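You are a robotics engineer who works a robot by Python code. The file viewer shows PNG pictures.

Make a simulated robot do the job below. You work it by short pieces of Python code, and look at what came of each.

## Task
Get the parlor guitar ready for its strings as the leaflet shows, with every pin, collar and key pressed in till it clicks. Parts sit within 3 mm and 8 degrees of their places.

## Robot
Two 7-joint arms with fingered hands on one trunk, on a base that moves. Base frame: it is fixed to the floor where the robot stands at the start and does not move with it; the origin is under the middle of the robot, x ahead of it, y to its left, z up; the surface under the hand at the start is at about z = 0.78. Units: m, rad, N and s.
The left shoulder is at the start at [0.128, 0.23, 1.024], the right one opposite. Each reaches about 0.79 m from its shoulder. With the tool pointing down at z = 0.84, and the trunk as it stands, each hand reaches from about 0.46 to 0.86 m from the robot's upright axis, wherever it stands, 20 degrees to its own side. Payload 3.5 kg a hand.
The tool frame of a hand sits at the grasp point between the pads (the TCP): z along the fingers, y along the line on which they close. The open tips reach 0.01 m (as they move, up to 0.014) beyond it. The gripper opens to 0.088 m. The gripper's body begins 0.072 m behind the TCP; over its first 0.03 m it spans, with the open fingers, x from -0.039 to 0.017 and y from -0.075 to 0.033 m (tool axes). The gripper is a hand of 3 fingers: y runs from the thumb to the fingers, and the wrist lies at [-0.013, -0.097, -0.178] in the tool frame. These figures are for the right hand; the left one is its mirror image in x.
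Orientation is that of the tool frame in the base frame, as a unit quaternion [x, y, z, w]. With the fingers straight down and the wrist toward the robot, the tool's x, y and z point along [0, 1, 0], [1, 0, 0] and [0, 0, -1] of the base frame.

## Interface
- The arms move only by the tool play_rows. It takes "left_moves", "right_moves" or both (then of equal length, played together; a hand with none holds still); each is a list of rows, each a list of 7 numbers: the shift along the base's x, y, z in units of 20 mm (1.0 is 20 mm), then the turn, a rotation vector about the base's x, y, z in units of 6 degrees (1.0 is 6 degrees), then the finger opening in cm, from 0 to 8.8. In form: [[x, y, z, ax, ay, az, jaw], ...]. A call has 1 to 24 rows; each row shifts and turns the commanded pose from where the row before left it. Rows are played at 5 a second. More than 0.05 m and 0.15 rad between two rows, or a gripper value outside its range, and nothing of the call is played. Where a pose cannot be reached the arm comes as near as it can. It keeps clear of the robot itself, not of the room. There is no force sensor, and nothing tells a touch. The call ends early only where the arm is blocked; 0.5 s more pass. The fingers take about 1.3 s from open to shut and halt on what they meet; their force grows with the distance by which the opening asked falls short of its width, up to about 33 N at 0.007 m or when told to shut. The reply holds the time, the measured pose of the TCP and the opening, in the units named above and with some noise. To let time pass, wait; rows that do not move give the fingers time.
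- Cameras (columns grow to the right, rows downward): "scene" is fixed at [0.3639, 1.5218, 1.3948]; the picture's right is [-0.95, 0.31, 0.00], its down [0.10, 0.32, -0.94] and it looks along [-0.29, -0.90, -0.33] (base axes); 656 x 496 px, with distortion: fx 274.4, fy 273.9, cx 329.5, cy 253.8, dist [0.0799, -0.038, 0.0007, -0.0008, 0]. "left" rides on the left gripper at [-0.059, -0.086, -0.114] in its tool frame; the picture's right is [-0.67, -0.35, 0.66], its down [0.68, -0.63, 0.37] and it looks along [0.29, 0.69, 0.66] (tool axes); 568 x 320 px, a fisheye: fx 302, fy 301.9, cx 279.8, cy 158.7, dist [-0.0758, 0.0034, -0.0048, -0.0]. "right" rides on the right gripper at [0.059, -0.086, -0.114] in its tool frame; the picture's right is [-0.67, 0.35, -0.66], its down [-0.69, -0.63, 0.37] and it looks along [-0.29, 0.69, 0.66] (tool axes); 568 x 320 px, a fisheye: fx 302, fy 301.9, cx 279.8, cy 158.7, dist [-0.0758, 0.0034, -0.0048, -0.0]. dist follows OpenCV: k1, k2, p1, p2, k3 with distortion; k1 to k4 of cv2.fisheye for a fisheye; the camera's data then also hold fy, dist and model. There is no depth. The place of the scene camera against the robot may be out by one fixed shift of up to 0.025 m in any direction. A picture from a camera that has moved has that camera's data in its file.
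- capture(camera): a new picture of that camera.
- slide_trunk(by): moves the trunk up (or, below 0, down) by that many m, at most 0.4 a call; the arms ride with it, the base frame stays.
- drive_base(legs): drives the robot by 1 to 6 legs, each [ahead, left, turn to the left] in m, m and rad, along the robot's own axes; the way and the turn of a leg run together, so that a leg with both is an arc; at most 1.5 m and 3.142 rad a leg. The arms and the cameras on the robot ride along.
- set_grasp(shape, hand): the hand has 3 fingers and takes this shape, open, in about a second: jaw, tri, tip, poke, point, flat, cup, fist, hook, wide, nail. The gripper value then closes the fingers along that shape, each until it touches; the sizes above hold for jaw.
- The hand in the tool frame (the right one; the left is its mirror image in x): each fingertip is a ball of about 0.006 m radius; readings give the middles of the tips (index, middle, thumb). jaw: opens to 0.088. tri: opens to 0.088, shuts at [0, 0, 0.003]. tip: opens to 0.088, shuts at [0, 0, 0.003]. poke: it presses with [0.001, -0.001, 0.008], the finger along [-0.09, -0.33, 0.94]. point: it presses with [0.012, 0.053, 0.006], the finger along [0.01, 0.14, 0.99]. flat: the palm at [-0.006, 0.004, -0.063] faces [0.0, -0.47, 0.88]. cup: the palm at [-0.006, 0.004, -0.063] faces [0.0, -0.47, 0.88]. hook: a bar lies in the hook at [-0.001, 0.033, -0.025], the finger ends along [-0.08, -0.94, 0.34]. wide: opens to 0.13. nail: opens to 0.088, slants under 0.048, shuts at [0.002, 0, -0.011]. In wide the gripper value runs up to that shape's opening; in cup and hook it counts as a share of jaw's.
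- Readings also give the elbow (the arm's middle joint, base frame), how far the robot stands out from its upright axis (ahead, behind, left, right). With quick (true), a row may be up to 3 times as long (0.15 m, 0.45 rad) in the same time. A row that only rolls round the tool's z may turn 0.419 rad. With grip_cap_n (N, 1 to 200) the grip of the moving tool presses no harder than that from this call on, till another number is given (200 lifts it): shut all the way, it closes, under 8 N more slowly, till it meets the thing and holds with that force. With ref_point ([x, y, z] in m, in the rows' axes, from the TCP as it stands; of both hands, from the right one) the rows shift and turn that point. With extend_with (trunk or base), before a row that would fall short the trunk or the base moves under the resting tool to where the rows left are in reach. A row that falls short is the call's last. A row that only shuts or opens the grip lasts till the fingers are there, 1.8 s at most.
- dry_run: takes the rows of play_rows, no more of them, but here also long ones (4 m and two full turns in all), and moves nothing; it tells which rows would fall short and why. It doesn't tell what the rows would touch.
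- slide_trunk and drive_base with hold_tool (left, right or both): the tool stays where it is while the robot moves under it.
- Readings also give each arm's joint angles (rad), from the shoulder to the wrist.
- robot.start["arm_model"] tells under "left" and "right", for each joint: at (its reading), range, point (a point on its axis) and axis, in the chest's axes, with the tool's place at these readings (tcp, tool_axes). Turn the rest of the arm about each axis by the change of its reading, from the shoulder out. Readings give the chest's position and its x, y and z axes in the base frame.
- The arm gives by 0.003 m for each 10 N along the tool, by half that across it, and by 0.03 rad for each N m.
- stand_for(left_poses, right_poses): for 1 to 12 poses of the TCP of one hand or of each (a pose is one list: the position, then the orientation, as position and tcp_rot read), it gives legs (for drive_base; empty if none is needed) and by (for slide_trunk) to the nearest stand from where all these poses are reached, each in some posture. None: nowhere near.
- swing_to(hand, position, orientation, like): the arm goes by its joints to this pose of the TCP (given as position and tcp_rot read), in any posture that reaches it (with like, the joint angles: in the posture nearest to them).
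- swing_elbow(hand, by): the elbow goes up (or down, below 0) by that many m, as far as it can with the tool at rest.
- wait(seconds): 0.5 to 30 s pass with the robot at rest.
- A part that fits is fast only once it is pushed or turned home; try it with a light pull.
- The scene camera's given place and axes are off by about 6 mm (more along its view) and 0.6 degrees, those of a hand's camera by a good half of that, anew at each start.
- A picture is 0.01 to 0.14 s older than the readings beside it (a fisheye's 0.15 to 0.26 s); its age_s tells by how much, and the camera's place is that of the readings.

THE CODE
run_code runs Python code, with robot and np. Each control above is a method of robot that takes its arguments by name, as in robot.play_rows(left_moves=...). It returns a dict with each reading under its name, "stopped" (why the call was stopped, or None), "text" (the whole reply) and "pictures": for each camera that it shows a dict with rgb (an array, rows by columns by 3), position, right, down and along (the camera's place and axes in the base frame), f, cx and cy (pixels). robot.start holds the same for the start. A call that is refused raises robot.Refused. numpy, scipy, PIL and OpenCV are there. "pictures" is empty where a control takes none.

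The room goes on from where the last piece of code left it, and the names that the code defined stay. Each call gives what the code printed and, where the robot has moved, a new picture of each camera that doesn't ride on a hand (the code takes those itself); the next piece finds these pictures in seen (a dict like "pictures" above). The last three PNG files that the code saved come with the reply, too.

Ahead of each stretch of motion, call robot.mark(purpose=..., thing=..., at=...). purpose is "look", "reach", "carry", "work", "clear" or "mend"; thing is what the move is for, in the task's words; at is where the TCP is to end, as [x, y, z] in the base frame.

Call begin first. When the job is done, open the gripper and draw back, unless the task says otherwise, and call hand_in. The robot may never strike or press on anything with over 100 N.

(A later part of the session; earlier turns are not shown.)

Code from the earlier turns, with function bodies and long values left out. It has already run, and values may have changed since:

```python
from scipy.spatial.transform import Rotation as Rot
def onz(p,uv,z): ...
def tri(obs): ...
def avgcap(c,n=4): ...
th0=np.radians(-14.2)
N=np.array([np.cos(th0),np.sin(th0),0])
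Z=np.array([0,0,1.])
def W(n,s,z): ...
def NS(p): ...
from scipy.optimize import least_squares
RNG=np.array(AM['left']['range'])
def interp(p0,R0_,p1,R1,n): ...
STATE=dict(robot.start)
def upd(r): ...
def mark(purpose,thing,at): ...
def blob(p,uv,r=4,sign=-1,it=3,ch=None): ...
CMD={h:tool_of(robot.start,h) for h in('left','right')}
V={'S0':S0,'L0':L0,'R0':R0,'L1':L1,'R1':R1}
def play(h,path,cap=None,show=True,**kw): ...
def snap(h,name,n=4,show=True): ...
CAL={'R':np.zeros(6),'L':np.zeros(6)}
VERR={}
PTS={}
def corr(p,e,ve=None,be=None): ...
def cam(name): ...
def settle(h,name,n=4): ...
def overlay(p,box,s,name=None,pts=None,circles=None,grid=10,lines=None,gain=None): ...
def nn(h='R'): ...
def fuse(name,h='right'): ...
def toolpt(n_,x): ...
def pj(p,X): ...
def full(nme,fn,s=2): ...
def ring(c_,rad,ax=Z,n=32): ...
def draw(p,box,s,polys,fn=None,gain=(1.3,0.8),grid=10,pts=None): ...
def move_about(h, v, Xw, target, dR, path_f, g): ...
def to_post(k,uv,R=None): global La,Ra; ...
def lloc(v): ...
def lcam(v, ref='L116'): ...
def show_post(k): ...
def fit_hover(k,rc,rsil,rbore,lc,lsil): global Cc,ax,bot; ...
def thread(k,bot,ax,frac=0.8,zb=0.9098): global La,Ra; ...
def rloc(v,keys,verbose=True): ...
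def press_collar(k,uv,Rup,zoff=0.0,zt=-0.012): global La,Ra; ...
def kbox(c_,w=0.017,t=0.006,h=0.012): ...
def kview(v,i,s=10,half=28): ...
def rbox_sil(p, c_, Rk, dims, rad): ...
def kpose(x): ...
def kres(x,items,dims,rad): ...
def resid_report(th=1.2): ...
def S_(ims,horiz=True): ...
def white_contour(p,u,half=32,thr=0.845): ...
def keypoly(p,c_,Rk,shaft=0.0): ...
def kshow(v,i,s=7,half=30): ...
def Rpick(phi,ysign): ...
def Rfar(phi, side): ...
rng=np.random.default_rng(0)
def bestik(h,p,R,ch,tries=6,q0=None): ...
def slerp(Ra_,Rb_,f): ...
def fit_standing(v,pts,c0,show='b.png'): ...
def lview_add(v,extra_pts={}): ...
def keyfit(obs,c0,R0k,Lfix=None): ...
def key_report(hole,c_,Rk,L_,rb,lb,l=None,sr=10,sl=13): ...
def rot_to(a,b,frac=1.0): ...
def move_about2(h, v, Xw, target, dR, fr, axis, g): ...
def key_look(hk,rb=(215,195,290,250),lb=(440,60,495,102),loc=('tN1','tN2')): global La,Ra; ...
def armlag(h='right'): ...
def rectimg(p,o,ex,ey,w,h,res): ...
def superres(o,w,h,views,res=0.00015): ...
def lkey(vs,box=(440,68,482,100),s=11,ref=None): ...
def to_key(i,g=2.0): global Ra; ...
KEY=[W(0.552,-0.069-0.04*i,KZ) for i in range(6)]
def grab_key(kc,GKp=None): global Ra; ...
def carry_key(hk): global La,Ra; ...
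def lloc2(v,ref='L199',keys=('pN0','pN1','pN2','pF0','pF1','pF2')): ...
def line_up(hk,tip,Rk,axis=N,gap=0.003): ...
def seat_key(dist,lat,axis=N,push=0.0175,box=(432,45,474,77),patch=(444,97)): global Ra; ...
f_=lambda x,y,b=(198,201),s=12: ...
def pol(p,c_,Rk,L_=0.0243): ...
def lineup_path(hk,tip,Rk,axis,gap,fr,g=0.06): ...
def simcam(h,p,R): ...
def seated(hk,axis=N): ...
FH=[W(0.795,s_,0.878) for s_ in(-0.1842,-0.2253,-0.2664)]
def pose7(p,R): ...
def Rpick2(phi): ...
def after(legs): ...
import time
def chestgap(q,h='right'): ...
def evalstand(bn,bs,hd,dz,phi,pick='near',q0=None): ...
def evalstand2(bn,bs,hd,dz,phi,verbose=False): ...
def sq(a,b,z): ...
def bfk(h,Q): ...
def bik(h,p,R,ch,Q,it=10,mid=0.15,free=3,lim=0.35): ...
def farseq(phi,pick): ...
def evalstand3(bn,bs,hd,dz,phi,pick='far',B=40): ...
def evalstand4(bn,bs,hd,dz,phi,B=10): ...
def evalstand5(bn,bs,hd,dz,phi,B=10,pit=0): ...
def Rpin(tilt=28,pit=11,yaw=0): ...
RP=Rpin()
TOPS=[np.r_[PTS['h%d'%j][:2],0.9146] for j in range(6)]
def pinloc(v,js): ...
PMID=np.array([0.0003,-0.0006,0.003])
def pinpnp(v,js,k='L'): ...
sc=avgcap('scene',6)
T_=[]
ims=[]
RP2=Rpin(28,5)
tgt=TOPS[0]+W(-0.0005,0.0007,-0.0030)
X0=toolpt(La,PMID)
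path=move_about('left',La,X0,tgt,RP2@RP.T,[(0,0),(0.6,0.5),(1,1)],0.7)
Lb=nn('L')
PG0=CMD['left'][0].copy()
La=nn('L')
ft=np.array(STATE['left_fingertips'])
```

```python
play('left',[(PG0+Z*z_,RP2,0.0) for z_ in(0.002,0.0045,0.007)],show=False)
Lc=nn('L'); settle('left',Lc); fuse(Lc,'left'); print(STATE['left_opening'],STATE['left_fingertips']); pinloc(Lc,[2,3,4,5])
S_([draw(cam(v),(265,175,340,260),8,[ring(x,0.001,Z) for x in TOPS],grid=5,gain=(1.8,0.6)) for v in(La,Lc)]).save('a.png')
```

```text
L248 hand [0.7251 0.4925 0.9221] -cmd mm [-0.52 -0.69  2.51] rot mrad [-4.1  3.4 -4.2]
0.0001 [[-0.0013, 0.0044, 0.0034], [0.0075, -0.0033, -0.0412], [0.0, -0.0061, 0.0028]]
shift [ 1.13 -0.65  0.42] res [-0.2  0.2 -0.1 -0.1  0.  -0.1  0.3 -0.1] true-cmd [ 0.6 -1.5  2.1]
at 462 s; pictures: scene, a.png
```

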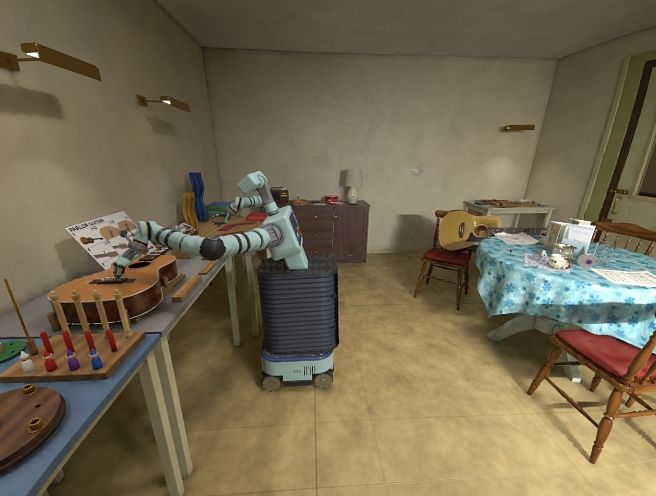

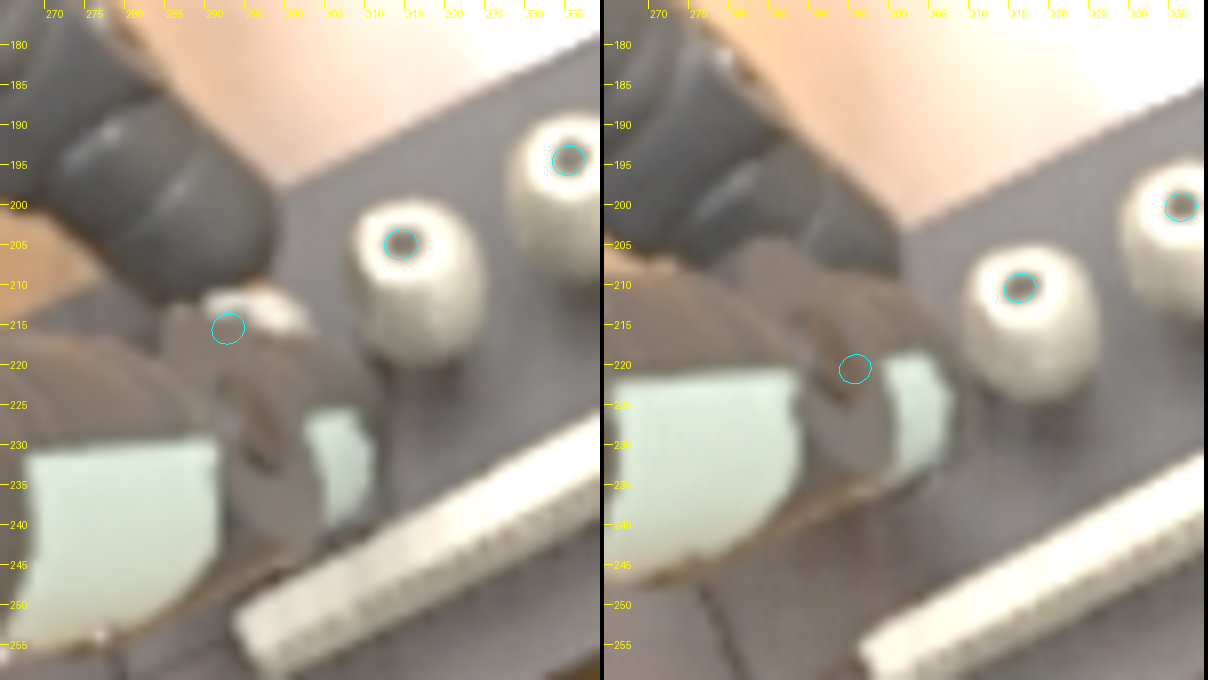

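```python
def pull_pin(j):
    global La
    pg=PG0+(TOPS[j]-TOPS[0])
    mark('reach','pin',pg)
    pc=CMD['left'][0]
    play('left',[(pc+(pg-pc)*np.array([.6,.6,0]),RP2,0.85),(pg+Z*0.006,RP2,0.85),(pg+Z*0.002,RP2,0.85),(pg,RP2,0.85)],cap=2,show=False)
    mark('work','pin',pg+Z*0.007)
    play('left',[(pg,RP2,0.0)],cap=2,show=False)
    ft=np.array(STATE['left_fingertips']); g1=(ft[0,1]-ft[2,1])*1000
    a=nn('L'); snap('left',a,n=2,show=False)
    play('left',[(pg+Z*z_,RP2,0.0) for z_ in(0.002,0.0045,0.007)],show=False)
    ft2=np.array(STATE['left_fingertips']); g2=(ft2[0,1]-ft2[2,1])*1000
    La=nn('L'); snap('left',La,n=2,show=False)
    print(j,'gap pinched',round(g1,1),np.round(ft[[0,2],1]*1000,1),'after pull',round(g2,1))
    return g1,g2,S_([overlay(cam(v),(262,185,325,255),4,None,grid=10,gain=(1.8,0.6)) for v in(a,La)],False)
ims=[]
for j in range(1,6):
    g1,g2,im=pull_pin(j); ims.append(im)
    if g1<14.5 or g2>14.5: break
S_(ims).save('a.png')
```

```text
1 gap pinched 17.3 [ 7.4 -9.9] after pull 10.3
2 gap pinched 17.4 [ 8.4 -9. ] after pull 12.8
3 gap pinched 15.7 [ 7.  -8.7] after pull 11.8
4 gap pinched 17.6 [ 8.4 -9.2] after pull 8.6
5 gap pinched 17.2 [ 8.1 -9.1] after pull 12.3
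at 478 s; pictures: scene, a.png
```

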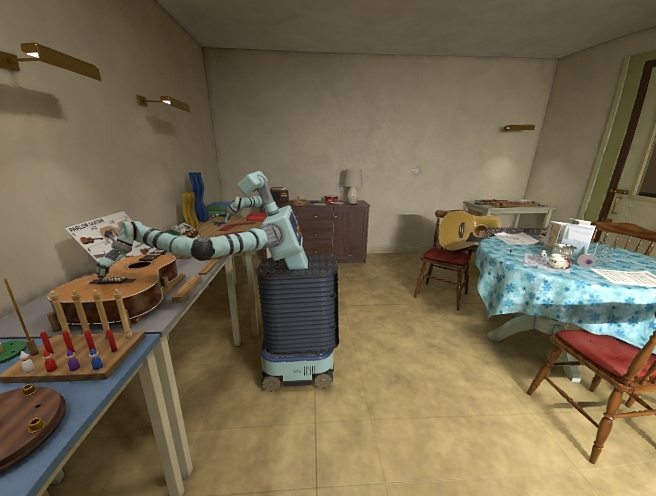

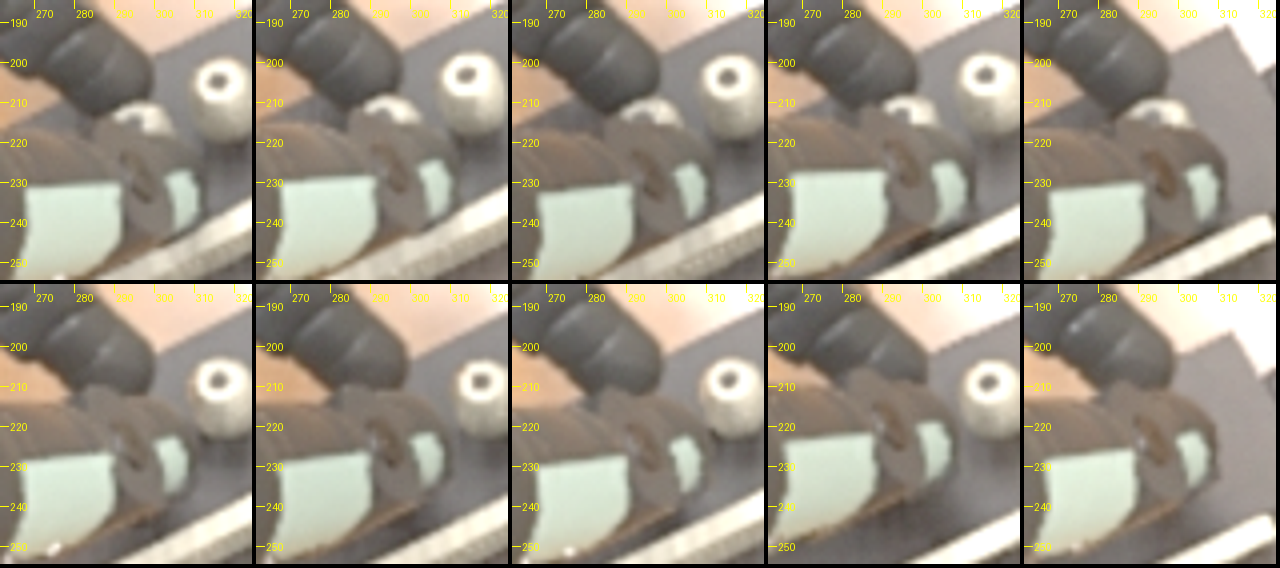

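```python
r244=cam('R244'); r229=cam('R229'); r231=cam('R231'); sc=V['S242']
def T2(*o): 
    X=tri([(c_,uv) for c_,uv in o]); return np.round(NS(X[0]),3),np.round(X[1],1) if len(X)>1 else ''
print('red corner',T2((r244,(213.5,65.5)),(r229,(213,70)),(r231,(287,106))))
print('red corner2',T2((r244,(246,21)),(r231,(360,56))))
print('green tip',T2((r244,(82,73)),(r229,(49,81)),(r231,(137,59))))
print('green end',T2((r244,(115,179)),(r229,(100,207)),(r231,(121,197))))
print('white',T2((r244,(35,48)),(r229,(6,58)),(r231,(110,12))))
for nm,uv,z_ in [('leg foot',(255,337),0),('leg foot main',(237,345),0),('wood edge far',(263,221),0.77),('wood edge near',(247,247),0.77),('yellow base',(192,225),0.77),('blue base',(202,220),0.77),('green stack',(225,216),0.77)]:
    print(nm,np.round(NS(onz(sc,uv,z_)[0]),3))
overlay(sc,(160,165,290,275),8,'a.png',gain=(1.5,0.6))
```

```text
red corner (array([ 0.711, -0.349,  0.783]), array([[ 0.3,  0.2],
       [-1.3, -0.1],
       [ 0.7,  0.1]]))
red corner2 (array([ 0.634, -0.357,  0.787]), array([[ 1.1,  0. ],
       [-1.4, -0.6]]))
green tip (array([ 0.931, -0.542,  0.786]), array([[ 0. , -0.2],
       [-0.9,  0.4],
       [ 0.8,  0.4]]))
green end (array([ 1.123, -0.364,  0.784]), array([[ 1.7, -1.4],
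       [-0.8, -1.2],
       [-2.5,  1.7]]))
white (array([ 1.004, -0.711,  0.799]), array([[ 0.8,  1.8],
       [-1.6, -3.4],
       [-0.1,  1.7]]))
leg foot [ 0.457 -0.387  0.   ]
leg foot main [ 0.577 -0.297  0.   ]
wood edge far [ 0.475 -1.274  0.77 ]
wood edge near [ 0.452 -0.399  0.77 ]
yellow base [ 1.112 -1.126  0.77 ]
blue base [ 1.1   -1.348  0.77 ]
green stack [ 0.929 -1.548  0.77 ]
at 478 s; pictures: a.png
```

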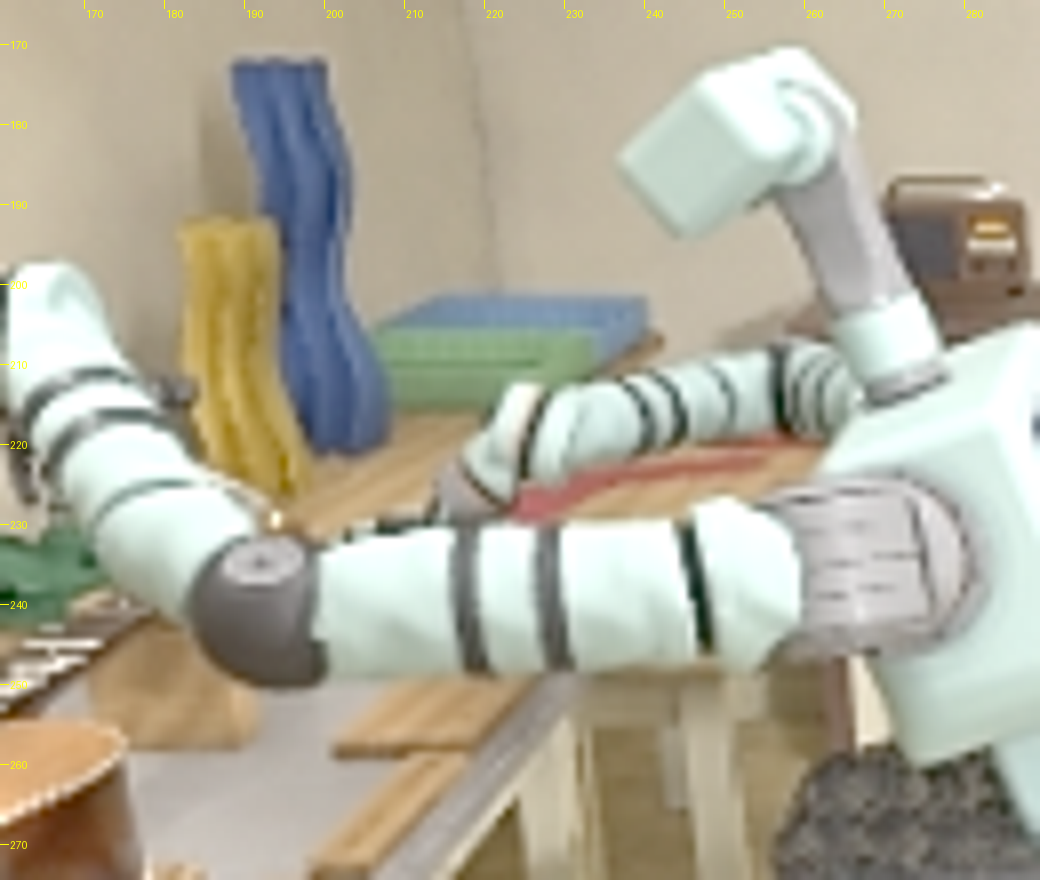

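```python
sc=avgcap('scene',6); V['S250']=sc
ln=[(np.array([W(n_,s_,0.78) for s_ in np.linspace(-1.8,-0.33,12)]),c_) for n_,c_ in((0.40,(255,0,0)),(0.45,(0,255,0)))]+[(np.array([W(n_,-0.33,0.78) for n_ in np.linspace(0.35,1.1,12)]),(0,0,255))]
draw(sc,(200,195,300,290),9,ln,'a.png',gain=(1.5,0.6))
l=cam('L241'); draw(l,(0,0,568,320),2,ln,'b.png',gain=(1.5,0.6),grid=50)
best=[]
for k in V:
    if k[0] in 'LR' and k[1:].isdigit():
        p=cam(k); X=W(0.42,-0.33,0.78); d=X-p['position']; u=pj(p,X)
        if d@p['along']>0.3*np.linalg.norm(d) and 40<u[0]<528 and 20<u[1]<300: best.append((k,np.round(u).tolist(),round(float(np.linalg.norm(d)),2)))
print(best[:60])
```

```text
[]
at 478 s; pictures: a.png, b.png
```

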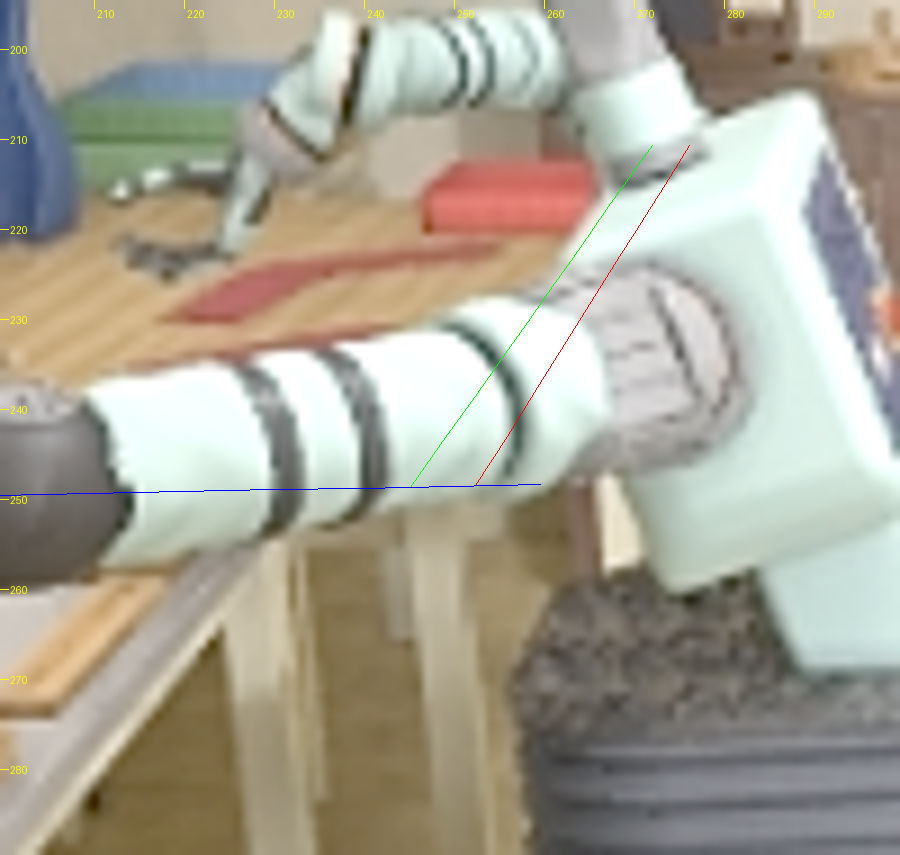

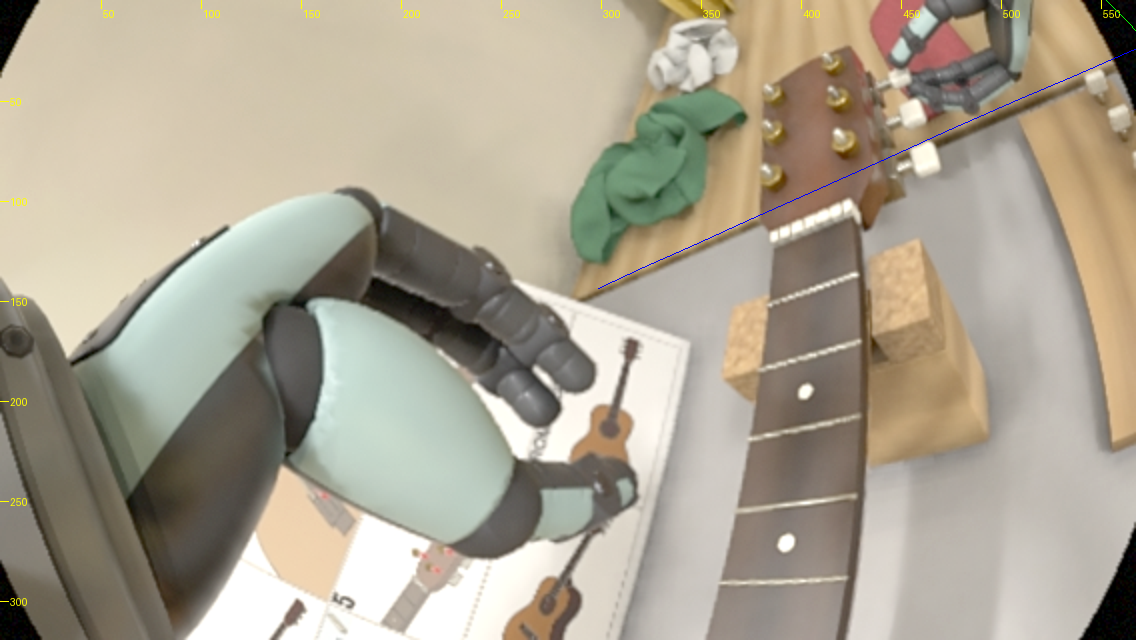

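```python
print([k for k in V if k[0]=='S'])
s0=V['S0']
ln=[(np.array([W(n_,s_,0.78) for s_ in np.linspace(-1.8,-0.32,12)]),c_) for n_,c_ in((0.38,(255,0,0)),)]+[(np.array([W(n_,-0.32,0.78) for n_ in np.linspace(0.38,1.1,12)]),(0,0,255)),(np.array([W(0.51,s_,0.78) for s_ in np.linspace(-0.32,0.6,12)]),(255,0,255))]
draw(s0,(200,200,300,290),9,ln,'a.png',gain=(1.5,0.6))
def rrect(a,b,r_,z,b0,h):
    P=[]
    for i,(sx,sy) in enumerate(((1,1),(-1,1),(-1,-1),(1,-1))):
        for t in np.linspace(i*np.pi/2,(i+1)*np.pi/2,6): P.append([sx*(a-r_)+r_*np.cos(t),sy*(b-r_)+r_*np.sin(t),z])
    P=np.array(P+P[:1]); return b0+P@Rot.from_euler('z',h).as_matrix().T
x,y,h=STATE['robot x, y, heading']; b0=np.array([x,y,0])
draw(sc,(245,245,350,400),6,[rrect(.24,.18,.08,0.765,b0,h),rrect(.24,.18,.08,0.33,b0,h),(rrect(.225,.2,.08,0.25,b0,h),(255,0,0)),(rrect(.225,.2,.02,0.0,b0,h),(255,0,0))],'b.png',gain=(1.6,0.55),grid=20)
```

```text
['S0', 'S242', 'S250']
at 478 s; pictures: a.png, b.png
```

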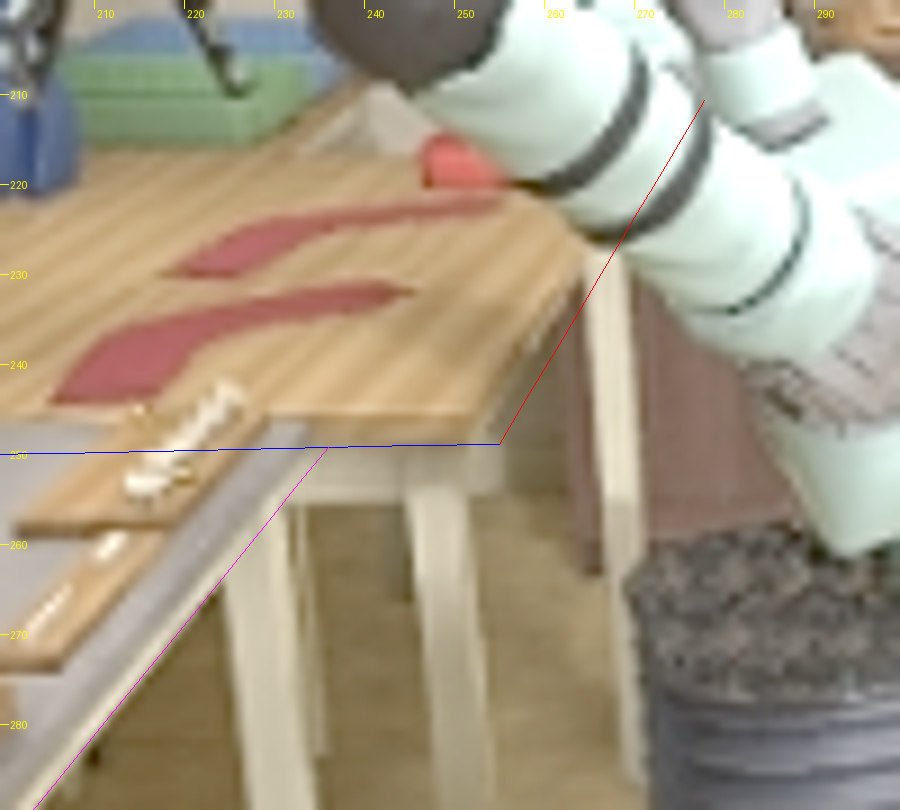

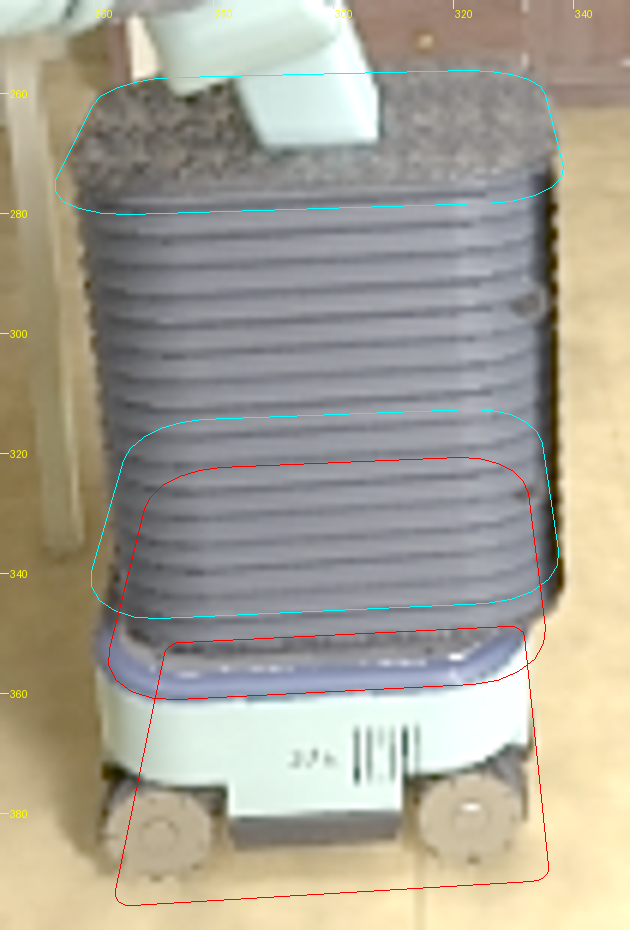

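```python
def basegap(bn,bs,hd):
    h=np.radians(hd); P=rrect(.245,.19,.08,0,np.array([bn,bs,0]),h)[:,:2]
    P=np.concatenate([P[i]+(P[i+1]-P[i])*np.linspace(0,1,6)[:,None] for i in range(len(P)-1)])
    dx=0.38-P[:,0]; dy=P[:,1]+0.32
    d2=np.where((dx>0)&(dy>0),np.hypot(dx,dy),np.maximum(dx,dy))
    return min((0.51-P[:,0]).min(),d2.min())
def maxbn(bs,hd,m=0.025):
    for bn in np.arange(0.32,0,-0.005):
        if basegap(bn,bs,hd)>=m: return round(bn,3)
PIT=Rot.from_euler('x',-np.radians(5)).as_matrix()
def farseq(phi,pick):
    Rp=(Rpick2(phi) if pick=='far' else Rpick(phi,-1))@PIT; Rf=Rfar(phi,1)@PIT
    return [(FH[0]+N*0.038,Rf),(FH[0]+N*0.005,Rf),(FH[2]+N*0.038,Rf),(W(0.82,-0.28,0.945),Rf),(W(0.68,-0.27,0.96),slerp(Rf,Rp,0.5)),(KEY[5]+Z*0.06,Rp),(KEY[5],Rp),(KEY[3],Rp)]
t0=time.time(); res=[]
for hd in (-20,0,20,40,60,75,90,110):
  for bs in (0.15,0.05,-0.05,-0.12,-0.2,-0.35,-0.55):
    bn=maxbn(bs,hd)
    for phi,pick in ((36,'far'),(45,'near'),(62,'near')):
      for dz in (0.0,0.12,0.22,0.32):
        o=evalstand3(bn,bs,hd,dz,phi,pick,B=24)
        if o: res.append((round(o[0],2),phi,pick,hd,bn,bs,dz,o[1],o[2][0],o[3][0],o[2][-1],o[3][-1]))
print(time.time()-t0,len(res))
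for x in sorted(res,key=lambda x:-x[0])[:25]: print(*x)
```

```text
39.48621964454651 18
0.36 36 far 60 0.225 -0.12 0.22 [0.45 0.36 0.46 0.63 0.46 0.42 0.41 0.39] [ 0.69  1.62 -1.87  0.98 -2.41 -1.75  0.74] [ 0.78 -0.24  1.2 ] [ 0.22  1.67 -1.68  2.03 -2.06 -0.9  -2.62] [ 0.76 -0.28  1.21]
0.35 36 far 60 0.225 -0.05 0.12 [0.39 0.38 0.46 0.39 0.35 0.38 0.55 0.37] [ 0.26  1.86 -1.5   1.05 -0.5   2.    2.61] [ 0.76 -0.2   1.17] [ 0.03  1.95 -1.75  2.14  0.36  1.22 -0.09] [ 0.75 -0.2   1.2 ]
0.26 36 far 60 0.205 -0.2 0.22 [0.32 0.26 0.34 0.43 0.27 0.36 0.41 0.41] [ 0.86  1.58 -1.82  0.97 -2.54 -1.69  0.91] [ 0.76 -0.29  1.2 ] [ 0.51  1.68 -1.73  2.1  -2.04 -0.71 -2.57] [ 0.75 -0.34  1.21]
0.26 36 far 75 0.195 -0.2 0.12 [0.41 0.36 0.49 0.4  0.32 0.34 0.37 0.26] [ 0.5   1.84 -1.97  1.02 -0.22  2.05  2.59] [ 0.75 -0.2   1.16] [ 0.11  1.98 -1.76  2.25  0.6   1.23 -0.07] [ 0.74 -0.21  1.2 ]
0.19 36 far 60 0.225 -0.12 0.12 [0.37 0.37 0.43 0.54 0.19 0.23 0.32 0.2 ] [ 0.12  1.93 -1.15  1.23 -2.49 -1.8   0.88] [ 0.76 -0.26  1.19] [ 0.08  2.02 -1.59  2.31 -2.11 -0.99 -2.57] [ 0.75 -0.26  1.21]
0.17 62 near 60 0.095 -0.55 0.0 [0.53 0.69 0.86 0.86 0.41 0.17 0.28 0.23] [ 1.69  1.29 -1.8   0.57 -0.64  1.61 -2.1 ] [ 0.66 -0.48  1.03] [ 2.2   0.36 -2.34  1.34 -2.11  2.45  0.03] [ 0.46 -0.27  1.08]
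0.17 62 near 75 0.125 -0.55 0.22 [0.45 0.62 0.62 0.66 0.17 0.17 0.32 0.36] [ 0.72  1.25 -0.84  0.48 -0.8   1.44 -2.31] [ 0.67 -0.45  1.11] [ 1.49  0.49 -2.02  1.08  2.51 -2.43 -1.01] [ 0.5  -0.23  1.1 ]
0.16 36 far 90 0.165 -0.55 0.12 [0.27 0.55 0.61 0.63 0.17 0.16 0.22 0.32] [ 0.71  1.5  -1.87  0.31 -1.79 -2.21  1.61] [ 0.69 -0.36  1.07] [ 0.85  2.   -1.67  2.12 -1.8  -0.6  -2.11] [ 0.69 -0.41  1.21]
0.13 36 far 75 0.21 -0.12 0.12 [0.58 0.59 0.13 0.17 0.37 0.52 0.57 0.4 ] [-0.4   1.74 -1.17  0.91 -0.3   2.16  2.43] [ 0.76 -0.17  1.15] [-0.28  1.84 -1.61  2.11  0.48  1.44 -0.28] [ 0.76 -0.16  1.17]
0.09 36 far 60 0.225 -0.12 0.0 [0.38 0.41 0.36 0.14 0.27 0.27 0.3  0.09] [ 2.17  1.35  2.19  1.29 -0.18  2.44  1.97] [ 0.78 -0.11  1.11] [ 2.39  1.37  1.93  2.42  0.34  1.59 -0.43] [ 0.77 -0.12  1.14]
0.08 62 near 40 0.075 -0.35 0.0 [0.4  0.61 0.59 0.66 0.29 0.08 0.28 0.36] [ 1.59  1.08 -1.16  0.44 -1.37  1.97 -2.29] [ 0.63 -0.43  1.  ] [ 2.29  0.37 -2.21  1.86 -2.16  2.33  0.39] [ 0.5  -0.22  1.11]
0.01 36 far 40 0.205 -0.05 0.0 [0.18 0.22 0.01 0.03 0.29 0.31 0.31 0.13] [ 2.09  1.04  2.39  1.1  -1.25 -2.61  0.98] [ 0.75 -0.13  1.09] [ 2.18  0.86  2.21  2.38 -1.6  -1.89 -2.47] [ 0.73 -0.08  1.11]
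0.01 36 far 40 0.205 -0.12 0.0 [0.18 0.22 0.15 0.19 0.33 0.12 0.12 0.01] [ 2.15  0.87  2.38  1.21 -1.19 -2.55  1.  ] [ 0.74 -0.15  1.1 ] [ 2.18  0.55  2.3   2.51 -1.3  -2.08 -2.32] [ 0.7  -0.06  1.1 ]
0.01 36 far 40 0.205 -0.2 0.22 [0.38 0.36 0.24 0.01 0.15 0.31 0.37 0.46] [ 0.73  0.9  -0.05  0.84  2.48 -2.38  1.96] [ 0.69 -0.38  1.05] [-0.13  0.29  0.23  2.05  1.94 -1.95 -0.03] [ 0.42 -0.46  0.95]
0.0 36 far 20 0.21 -0.05 0.12 [0.15 0.19 0.   0.05 0.15 0.18 0.17 0.05] [ 1.76  0.54  2.41  0.71 -0.69 -2.67  1.28] [ 0.71 -0.19  1.09] [ 1.89  0.05  2.52  2.18 -0.71 -2.37 -2.04] [ 0.66 -0.05  1.09]
0.0 62 near 40 0.205 -0.2 0.32 [0.53 0.57 0.3  0.38 0.   0.03 0.26 0.29] [ 0.64  1.07 -0.76  0.86 -1.15  1.38 -2.47] [ 0.69 -0.42  1.16] [ 0.02 -0.11 -0.59  1.34 -0.29 -2.47 -1.88] [ 0.36 -0.32  1.02]
0.0 36 far 60 0.205 -0.2 0.12 [0.1  0.12 0.   0.05 0.31 0.24 0.27 0.23] [1.63 1.05 2.46 1.21 0.24 2.52 1.96] [ 0.76 -0.12  1.11] [2.66 1.79 2.33 2.28 0.67 0.82 0.19] [ 0.74 -0.31  1.22]
0.0 36 far 75 0.15 -0.35 0.0 [0.03 0.14 0.   0.09 0.23 0.14 0.14 0.12] [ 2.08  1.52  2.53  0.88 -1.29 -2.5   1.34] [ 0.7  -0.24  1.09] [ 2.28  0.94  2.2   2.4  -1.13 -2.09 -1.95] [ 0.61 -0.1   1.14]
at 478 s; pictures: none, as the robot has not moved
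```

```python
FAM={'F1':np.array([0.5,1.65,-1.7,1.0,-2.3,-1.8,0.75]),'F2':np.array([0.26,1.86,-1.5,1.05,-0.5,2.0,2.55])}
def chest2(bn,bs,hd,dz,bow=19.3):
    Rb_=Rot.from_euler('z',th0+np.radians(hd)).as_matrix(); Ry=Rot.from_euler('y',np.radians(bow)).as_matrix(); Ry0=Rot.from_euler('y',np.radians(19.3)).as_matrix()
    piv=np.array([0.072,0,1.0065])-Ry0@np.array([0,0,0.3])
    return W(bn,bs,0)+Rb_@(piv+Ry@np.array([0,0,0.3])+Z*dz),Rb_@Ry
def evalfam(ch,fam,phi,B=12,mid=0.12):
    seq=farseq(phi,'far'); q0=FAM[fam]
    Q=np.clip(q0+rng.normal(0,0.25,(B,7)),RNG[:,0]+.1,RNG[:,1]-.1); Q,e,m,P=bik('right',*seq[0],ch,Q,it=25,free=6,mid=mid)
    ok=(e<1.5e-3)&(Q[:,5]*q0[5]>0)&(Q[:,2]<0)
    if not ok.any(): return None
    Q=Q[ok]; M=[m[ok]]; H=[Q]; E=[P[ok][:,3]]; bad=np.zeros(len(Q),bool)
    for (p,R),(p1,R1_) in zip(seq[:-1],seq[1:]):
        mm=np.full(len(Q),9.)
        for pp,RR in interp(p,R,p1,R1_,3):
            Q,e,m,P=bik('right',pp,RR,ch,Q,it=7,mid=mid); bad|=(e>3e-3); mm=np.minimum(mm,m)
        M.append(mm); H.append(Q); E.append(P[:,3])
    sc=np.min(M,0)-bad*9; j=sc.argmax()
    if sc[j]<0: return None
    return sc[j],np.round([x[j] for x in M],2),[np.round(x[j],2) for x in H],[np.round(NS(x[j]),2) for x in E]
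t0=time.time(); res=[]
for hd in (45,60,75,90):
  for bs in (0.12,0.04,-0.04,-0.12):
    bn=maxbn(bs,hd,0.028)
    for bow in (19.3,0):
     for dz in (0.06,0.13,0.2):
      for fam in FAM:
        o=evalfam(chest2(bn,bs,hd,dz,bow),fam,36)
        if o: res.append((round(o[0],2),fam,bow,hd,bn,bs,dz,o[1],o[2][0],o[3][0],o[2][-2],o[3][-2]))
print(time.time()-t0,len(res))
for bow in (19.3,0):
  for x in sorted([x for x in res if x[2]==bow],key=lambda x:-x[0])[:14]: print(*x)
```

```text
8.593583345413208 28
0.36 F1 19.3 60 0.22 -0.12 0.2 [0.46 0.36 0.46 0.64 0.4  0.45 0.43 0.4 ] [ 0.77  1.67 -1.94  1.01 -2.4  -1.78  0.76] [ 0.77 -0.23  1.2 ] [ 0.23  1.69 -1.92  1.9  -2.02 -1.21 -2.57] [ 0.75 -0.29  1.2 ]
0.25 F2 19.3 60 0.22 -0.04 0.13 [0.39 0.39 0.25 0.31 0.41 0.44 0.61 0.43] [-0.03  1.79 -1.17  0.95 -0.57  2.04  2.61] [ 0.75 -0.2   1.16] [-0.21  1.79 -1.7   1.83  0.22  1.51 -0.24] [ 0.74 -0.22  1.17]
0.23 F1 19.3 60 0.22 -0.04 0.13 [0.58 0.51 0.23 0.29 0.4  0.44 0.49 0.43] [ 0.27  1.8  -1.54  0.95 -2.28 -2.05  0.8 ] [ 0.76 -0.19  1.16] [-0.18  1.79 -1.73  1.83 -2.04 -1.51 -2.51] [ 0.74 -0.22  1.17]
0.22 F1 19.3 60 0.22 -0.12 0.13 [0.35 0.33 0.4  0.58 0.22 0.25 0.35 0.24] [ 0.33  1.89 -1.34  1.18 -2.51 -1.81  0.89] [ 0.76 -0.26  1.19] [ 0.12  1.91 -1.85  2.08 -2.11 -1.25 -2.54] [ 0.74 -0.28  1.2 ]
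0.16 F2 19.3 60 0.22 -0.12 0.2 [0.21 0.16 0.28 0.52 0.39 0.4  0.46 0.43] [ 0.77  1.67 -1.95  1.01 -0.36  1.78  2.79] [ 0.77 -0.23  1.2 ] [ 0.3   1.68 -2.    1.9   0.46  1.23 -0.12] [ 0.75 -0.28  1.2 ]
0.1 F2 19.3 60 0.22 -0.12 0.13 [0.11 0.1  0.21 0.47 0.21 0.23 0.36 0.24] [ 0.35  1.89 -1.36  1.18 -0.51  1.81  2.9 ] [ 0.76 -0.26  1.19] [ 0.32  1.91 -2.05  2.07  0.33  1.25 -0.1 ] [ 0.74 -0.28  1.2 ]
0.07 F1 19.3 75 0.21 -0.12 0.13 [0.68 0.75 0.07 0.19 0.54 0.45 0.45 0.4 ] [-0.13  1.72 -1.52  0.89 -1.86 -2.18  0.76] [ 0.76 -0.16  1.15] [-0.42  1.66 -1.62  1.85 -1.82 -1.64 -2.55] [ 0.75 -0.2   1.15]
0.06 F1 19.3 45 0.205 -0.04 0.13 [0.18 0.06 0.17 0.42 0.07 0.07 0.22 0.26] [ 1.13  1.69 -1.84  0.95 -2.68 -2.01  1.11] [ 0.72 -0.26  1.15] [ 0.61  2.02 -2.03  1.96 -2.52 -1.18 -2.18] [ 0.67 -0.32  1.22]
0.05 F1 19.3 60 0.22 -0.12 0.06 [0.49 0.39 0.44 0.43 0.05 0.06 0.26 0.1 ] [ 0.11  2.08 -1.19  1.27 -2.35 -1.93  0.92] [ 0.74 -0.24  1.17] [ 0.06  2.14 -1.88  2.21 -2.17 -1.37 -2.48] [ 0.73 -0.25  1.19]
0.05 F2 19.3 60 0.22 -0.12 0.06 [0.25 0.28 0.39 0.42 0.05 0.05 0.26 0.1 ] [-0.19  2.1  -0.98  1.26 -0.39  1.95  2.75] [ 0.75 -0.23  1.17] [ 0.22  2.15 -2.02  2.2   0.16  1.34 -0.07] [ 0.72 -0.26  1.2 ]
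0.03 F1 19.3 45 0.205 -0.04 0.06 [0.12 0.1  0.17 0.23 0.08 0.03 0.15 0.21] [ 0.67  1.84 -1.12  1.06 -2.74 -2.17  1.38] [ 0.7  -0.29  1.11] [ 0.44  2.26 -1.86  2.09 -2.55 -1.3  -2.07] [ 0.64 -0.3   1.22]
0.03 F2 19.3 75 0.21 -0.12 0.13 [0.63 0.62 0.03 0.17 0.49 0.55 0.58 0.42] [-0.14  1.72 -1.51  0.89 -0.25  2.18  2.38] [ 0.76 -0.16  1.15] [-0.42  1.66 -1.62  1.85  0.34  1.64 -0.39] [ 0.75 -0.2   1.15]
0.42 F2 0 75 0.25 -0.04 0.13 [0.5  0.47 0.48 0.48 0.49 0.51 0.55 0.42] [ 0.06  1.72 -1.94  0.99 -0.22  1.99  2.5 ] [ 0.77 -0.18  1.17] [-0.4   1.65 -1.9   1.87  0.41  1.51 -0.34] [ 0.76 -0.22  1.16]
0.36 F1 0 75 0.25 -0.04 0.13 [0.77 0.67 0.51 0.49 0.49 0.41 0.4  0.36] [-0.07  1.73 -1.76  0.99 -2.1  -1.97  0.69] [ 0.77 -0.18  1.17] [-0.44  1.65 -1.85  1.87 -1.87 -1.49 -2.6 ] [ 0.76 -0.22  1.16]
0.36 F1 0 75 0.21 -0.12 0.13 [0.6  0.53 0.53 0.59 0.36 0.38 0.42 0.36] [ 0.04  1.69 -1.55  0.87 -2.26 -1.97  0.97] [ 0.74 -0.25  1.16] [-0.23  1.81 -1.81  2.   -1.94 -1.3  -2.47] [ 0.73 -0.27  1.2 ]
0.26 F1 0 75 0.25 -0.04 0.06 [0.5  0.54 0.41 0.27 0.34 0.37 0.41 0.26] [ 0.24  1.92 -2.07  1.12 -2.1  -2.06  0.73] [ 0.76 -0.18  1.16] [-0.42  1.83 -1.98  2.02 -1.92 -1.59 -2.6 ] [ 0.76 -0.2   1.15]
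0.26 F2 0 75 0.25 -0.04 0.06 [0.51 0.48 0.42 0.27 0.33 0.31 0.38 0.26] [ 0.16  1.92 -1.98  1.12 -0.34  2.06  2.49] [ 0.76 -0.18  1.16] [-0.34  1.83 -2.07  2.01  0.28  1.6  -0.41] [ 0.76 -0.2   1.14]
0.26 F2 0 90 0.29 -0.04 0.13 [0.51 0.54 0.42 0.29 0.26 0.28 0.35 0.49] [-0.39  1.58 -2.05  1.12  0.09  2.15  2.02] [ 0.83 -0.09  1.15] [-0.72  1.28 -1.87  1.75  0.44  1.77 -0.69] [ 0.79 -0.18  1.1 ]
0.19 F2 0 75 0.21 -0.12 0.13 [0.25 0.19 0.32 0.56 0.34 0.36 0.43 0.36] [ 0.25  1.69 -1.86  0.87 -0.33  1.99  2.75] [ 0.74 -0.24  1.16] [-0.04  1.8  -2.02  2.    0.48  1.33 -0.09] [ 0.73 -0.27  1.2 ]
0.17 F1 0 75 0.21 -0.12 0.06 [0.64 0.55 0.52 0.41 0.17 0.17 0.31 0.2 ] [ 0.16  1.89 -1.67  1.02 -2.22 -2.03  1.01] [ 0.73 -0.25  1.15] [-0.16  2.04 -1.95  2.15 -2.02 -1.38 -2.41] [ 0.71 -0.26  1.2 ]
0.16 F2 0 75 0.21 -0.12 0.06 [0.19 0.18 0.3  0.41 0.17 0.16 0.31 0.2 ] [-0.1   1.89 -1.4   1.02 -0.44  2.03  2.81] [ 0.73 -0.25  1.15] [-0.02  2.04 -2.08  2.14  0.32  1.37 -0.03] [ 0.71 -0.26  1.2 ]
0.16 F1 0 90 0.29 -0.04 0.13 [0.39 0.43 0.4  0.29 0.41 0.22 0.24 0.16] [-0.32  1.56 -2.18  1.11 -1.5  -2.19  0.37] [ 0.83 -0.09  1.14] [-0.64  1.26 -1.98  1.75 -1.53 -1.84 -2.73] [ 0.79 -0.17  1.08]
0.13 F1 0 60 0.22 -0.04 0.06 [0.33 0.23 0.29 0.27 0.16 0.13 0.27 0.27] [ 0.5   1.77 -1.58  0.88 -2.53 -2.15  1.24] [ 0.71 -0.27  1.12] [ 0.18  2.13 -2.01  2.05 -2.39 -1.27 -2.15] [ 0.66 -0.3   1.22]
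0.12 F1 0 90 0.29 -0.04 0.06 [0.56 0.57 0.32 0.12 0.31 0.19 0.2  0.13] [-0.6   1.76 -1.86  1.25 -1.61 -2.22  0.39] [ 0.82 -0.08  1.13] [-0.71  1.39 -2.04  1.89 -1.6  -1.91 -2.78] [ 0.81 -0.16  1.05]
0.12 F2 0 90 0.29 -0.04 0.06 [0.57 0.58 0.31 0.12 0.2  0.25 0.33 0.34] [-0.58  1.76 -1.88  1.25 -0.05  2.23  1.95] [ 0.82 -0.08  1.13] [-0.74  1.4  -2.    1.89  0.3   1.89 -0.86] [ 0.81 -0.16  1.06]
0.08 F1 0 60 0.22 -0.12 0.13 [0.2  0.13 0.22 0.36 0.08 0.12 0.34 0.32] [ 0.63  1.58 -1.65  0.88 -2.67 -1.9   1.2 ] [ 0.72 -0.31  1.15] [ 0.39  1.92 -2.02  2.08 -2.36 -0.93 -2.23] [ 0.69 -0.38  1.23]
at 478 s; pictures: none, as the robot has not moved
```

```python
mark('clear','pin',CMD['left'][0]+Z*0.16)
r_=upd(robot.slide_trunk(by=0.16)); print(r_['stopped']); upd(robot.wait(seconds=0.5))
print(NS(STATE['chest position']),np.round(STATE['chest axes'],3),STATE['trunk travel left (down, up)'],STATE['stands out'])
for h in('left','right'):
    print(h,np.round(NS(np.array(STATE[h+'_position'])-CMD[h][0]),4),STATE[h+'_joint angles'],np.round(np.degrees((Rot.from_quat(STATE[h+'_tcp_rot'])*Rot.from_matrix(CMD[h][1]).inv()).as_rotvec()),1))
La=nn('L'); snap('left',La,show=False); l=cam(La); u=pj(l,TOPS[2])
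full(La,'a.png')
draw(l,(int(u[0])-50,int(u[1])-35,int(u[0])+50,int(u[1])+35),10,[ring(x,0.001,Z) for x in TOPS],'b.png')
```

```text
None
[0.0746 0.0058 1.1823] [[ 0.964 -0.245 -0.106]
 [ 0.246  0.969  0.   ]
 [ 0.102 -0.026  0.994]] [-0.259, 0.195] [0.725, 0.249, 0.527, 0.559]
left [ 0.0008 -0.0014  0.161 ] [1.414, 0.763, -0.449, 0.545, 0.819, -1.642, 2.149] [0.2 0.4 0.1]
right [-0.0027  0.0009  0.1606] [1.206, 1.417, -0.834, 2.269, 1.41, -1.578, -1.463] [-0.4 -0.1  0.3]
at 480 s; pictures: scene, a.png, b.png
```

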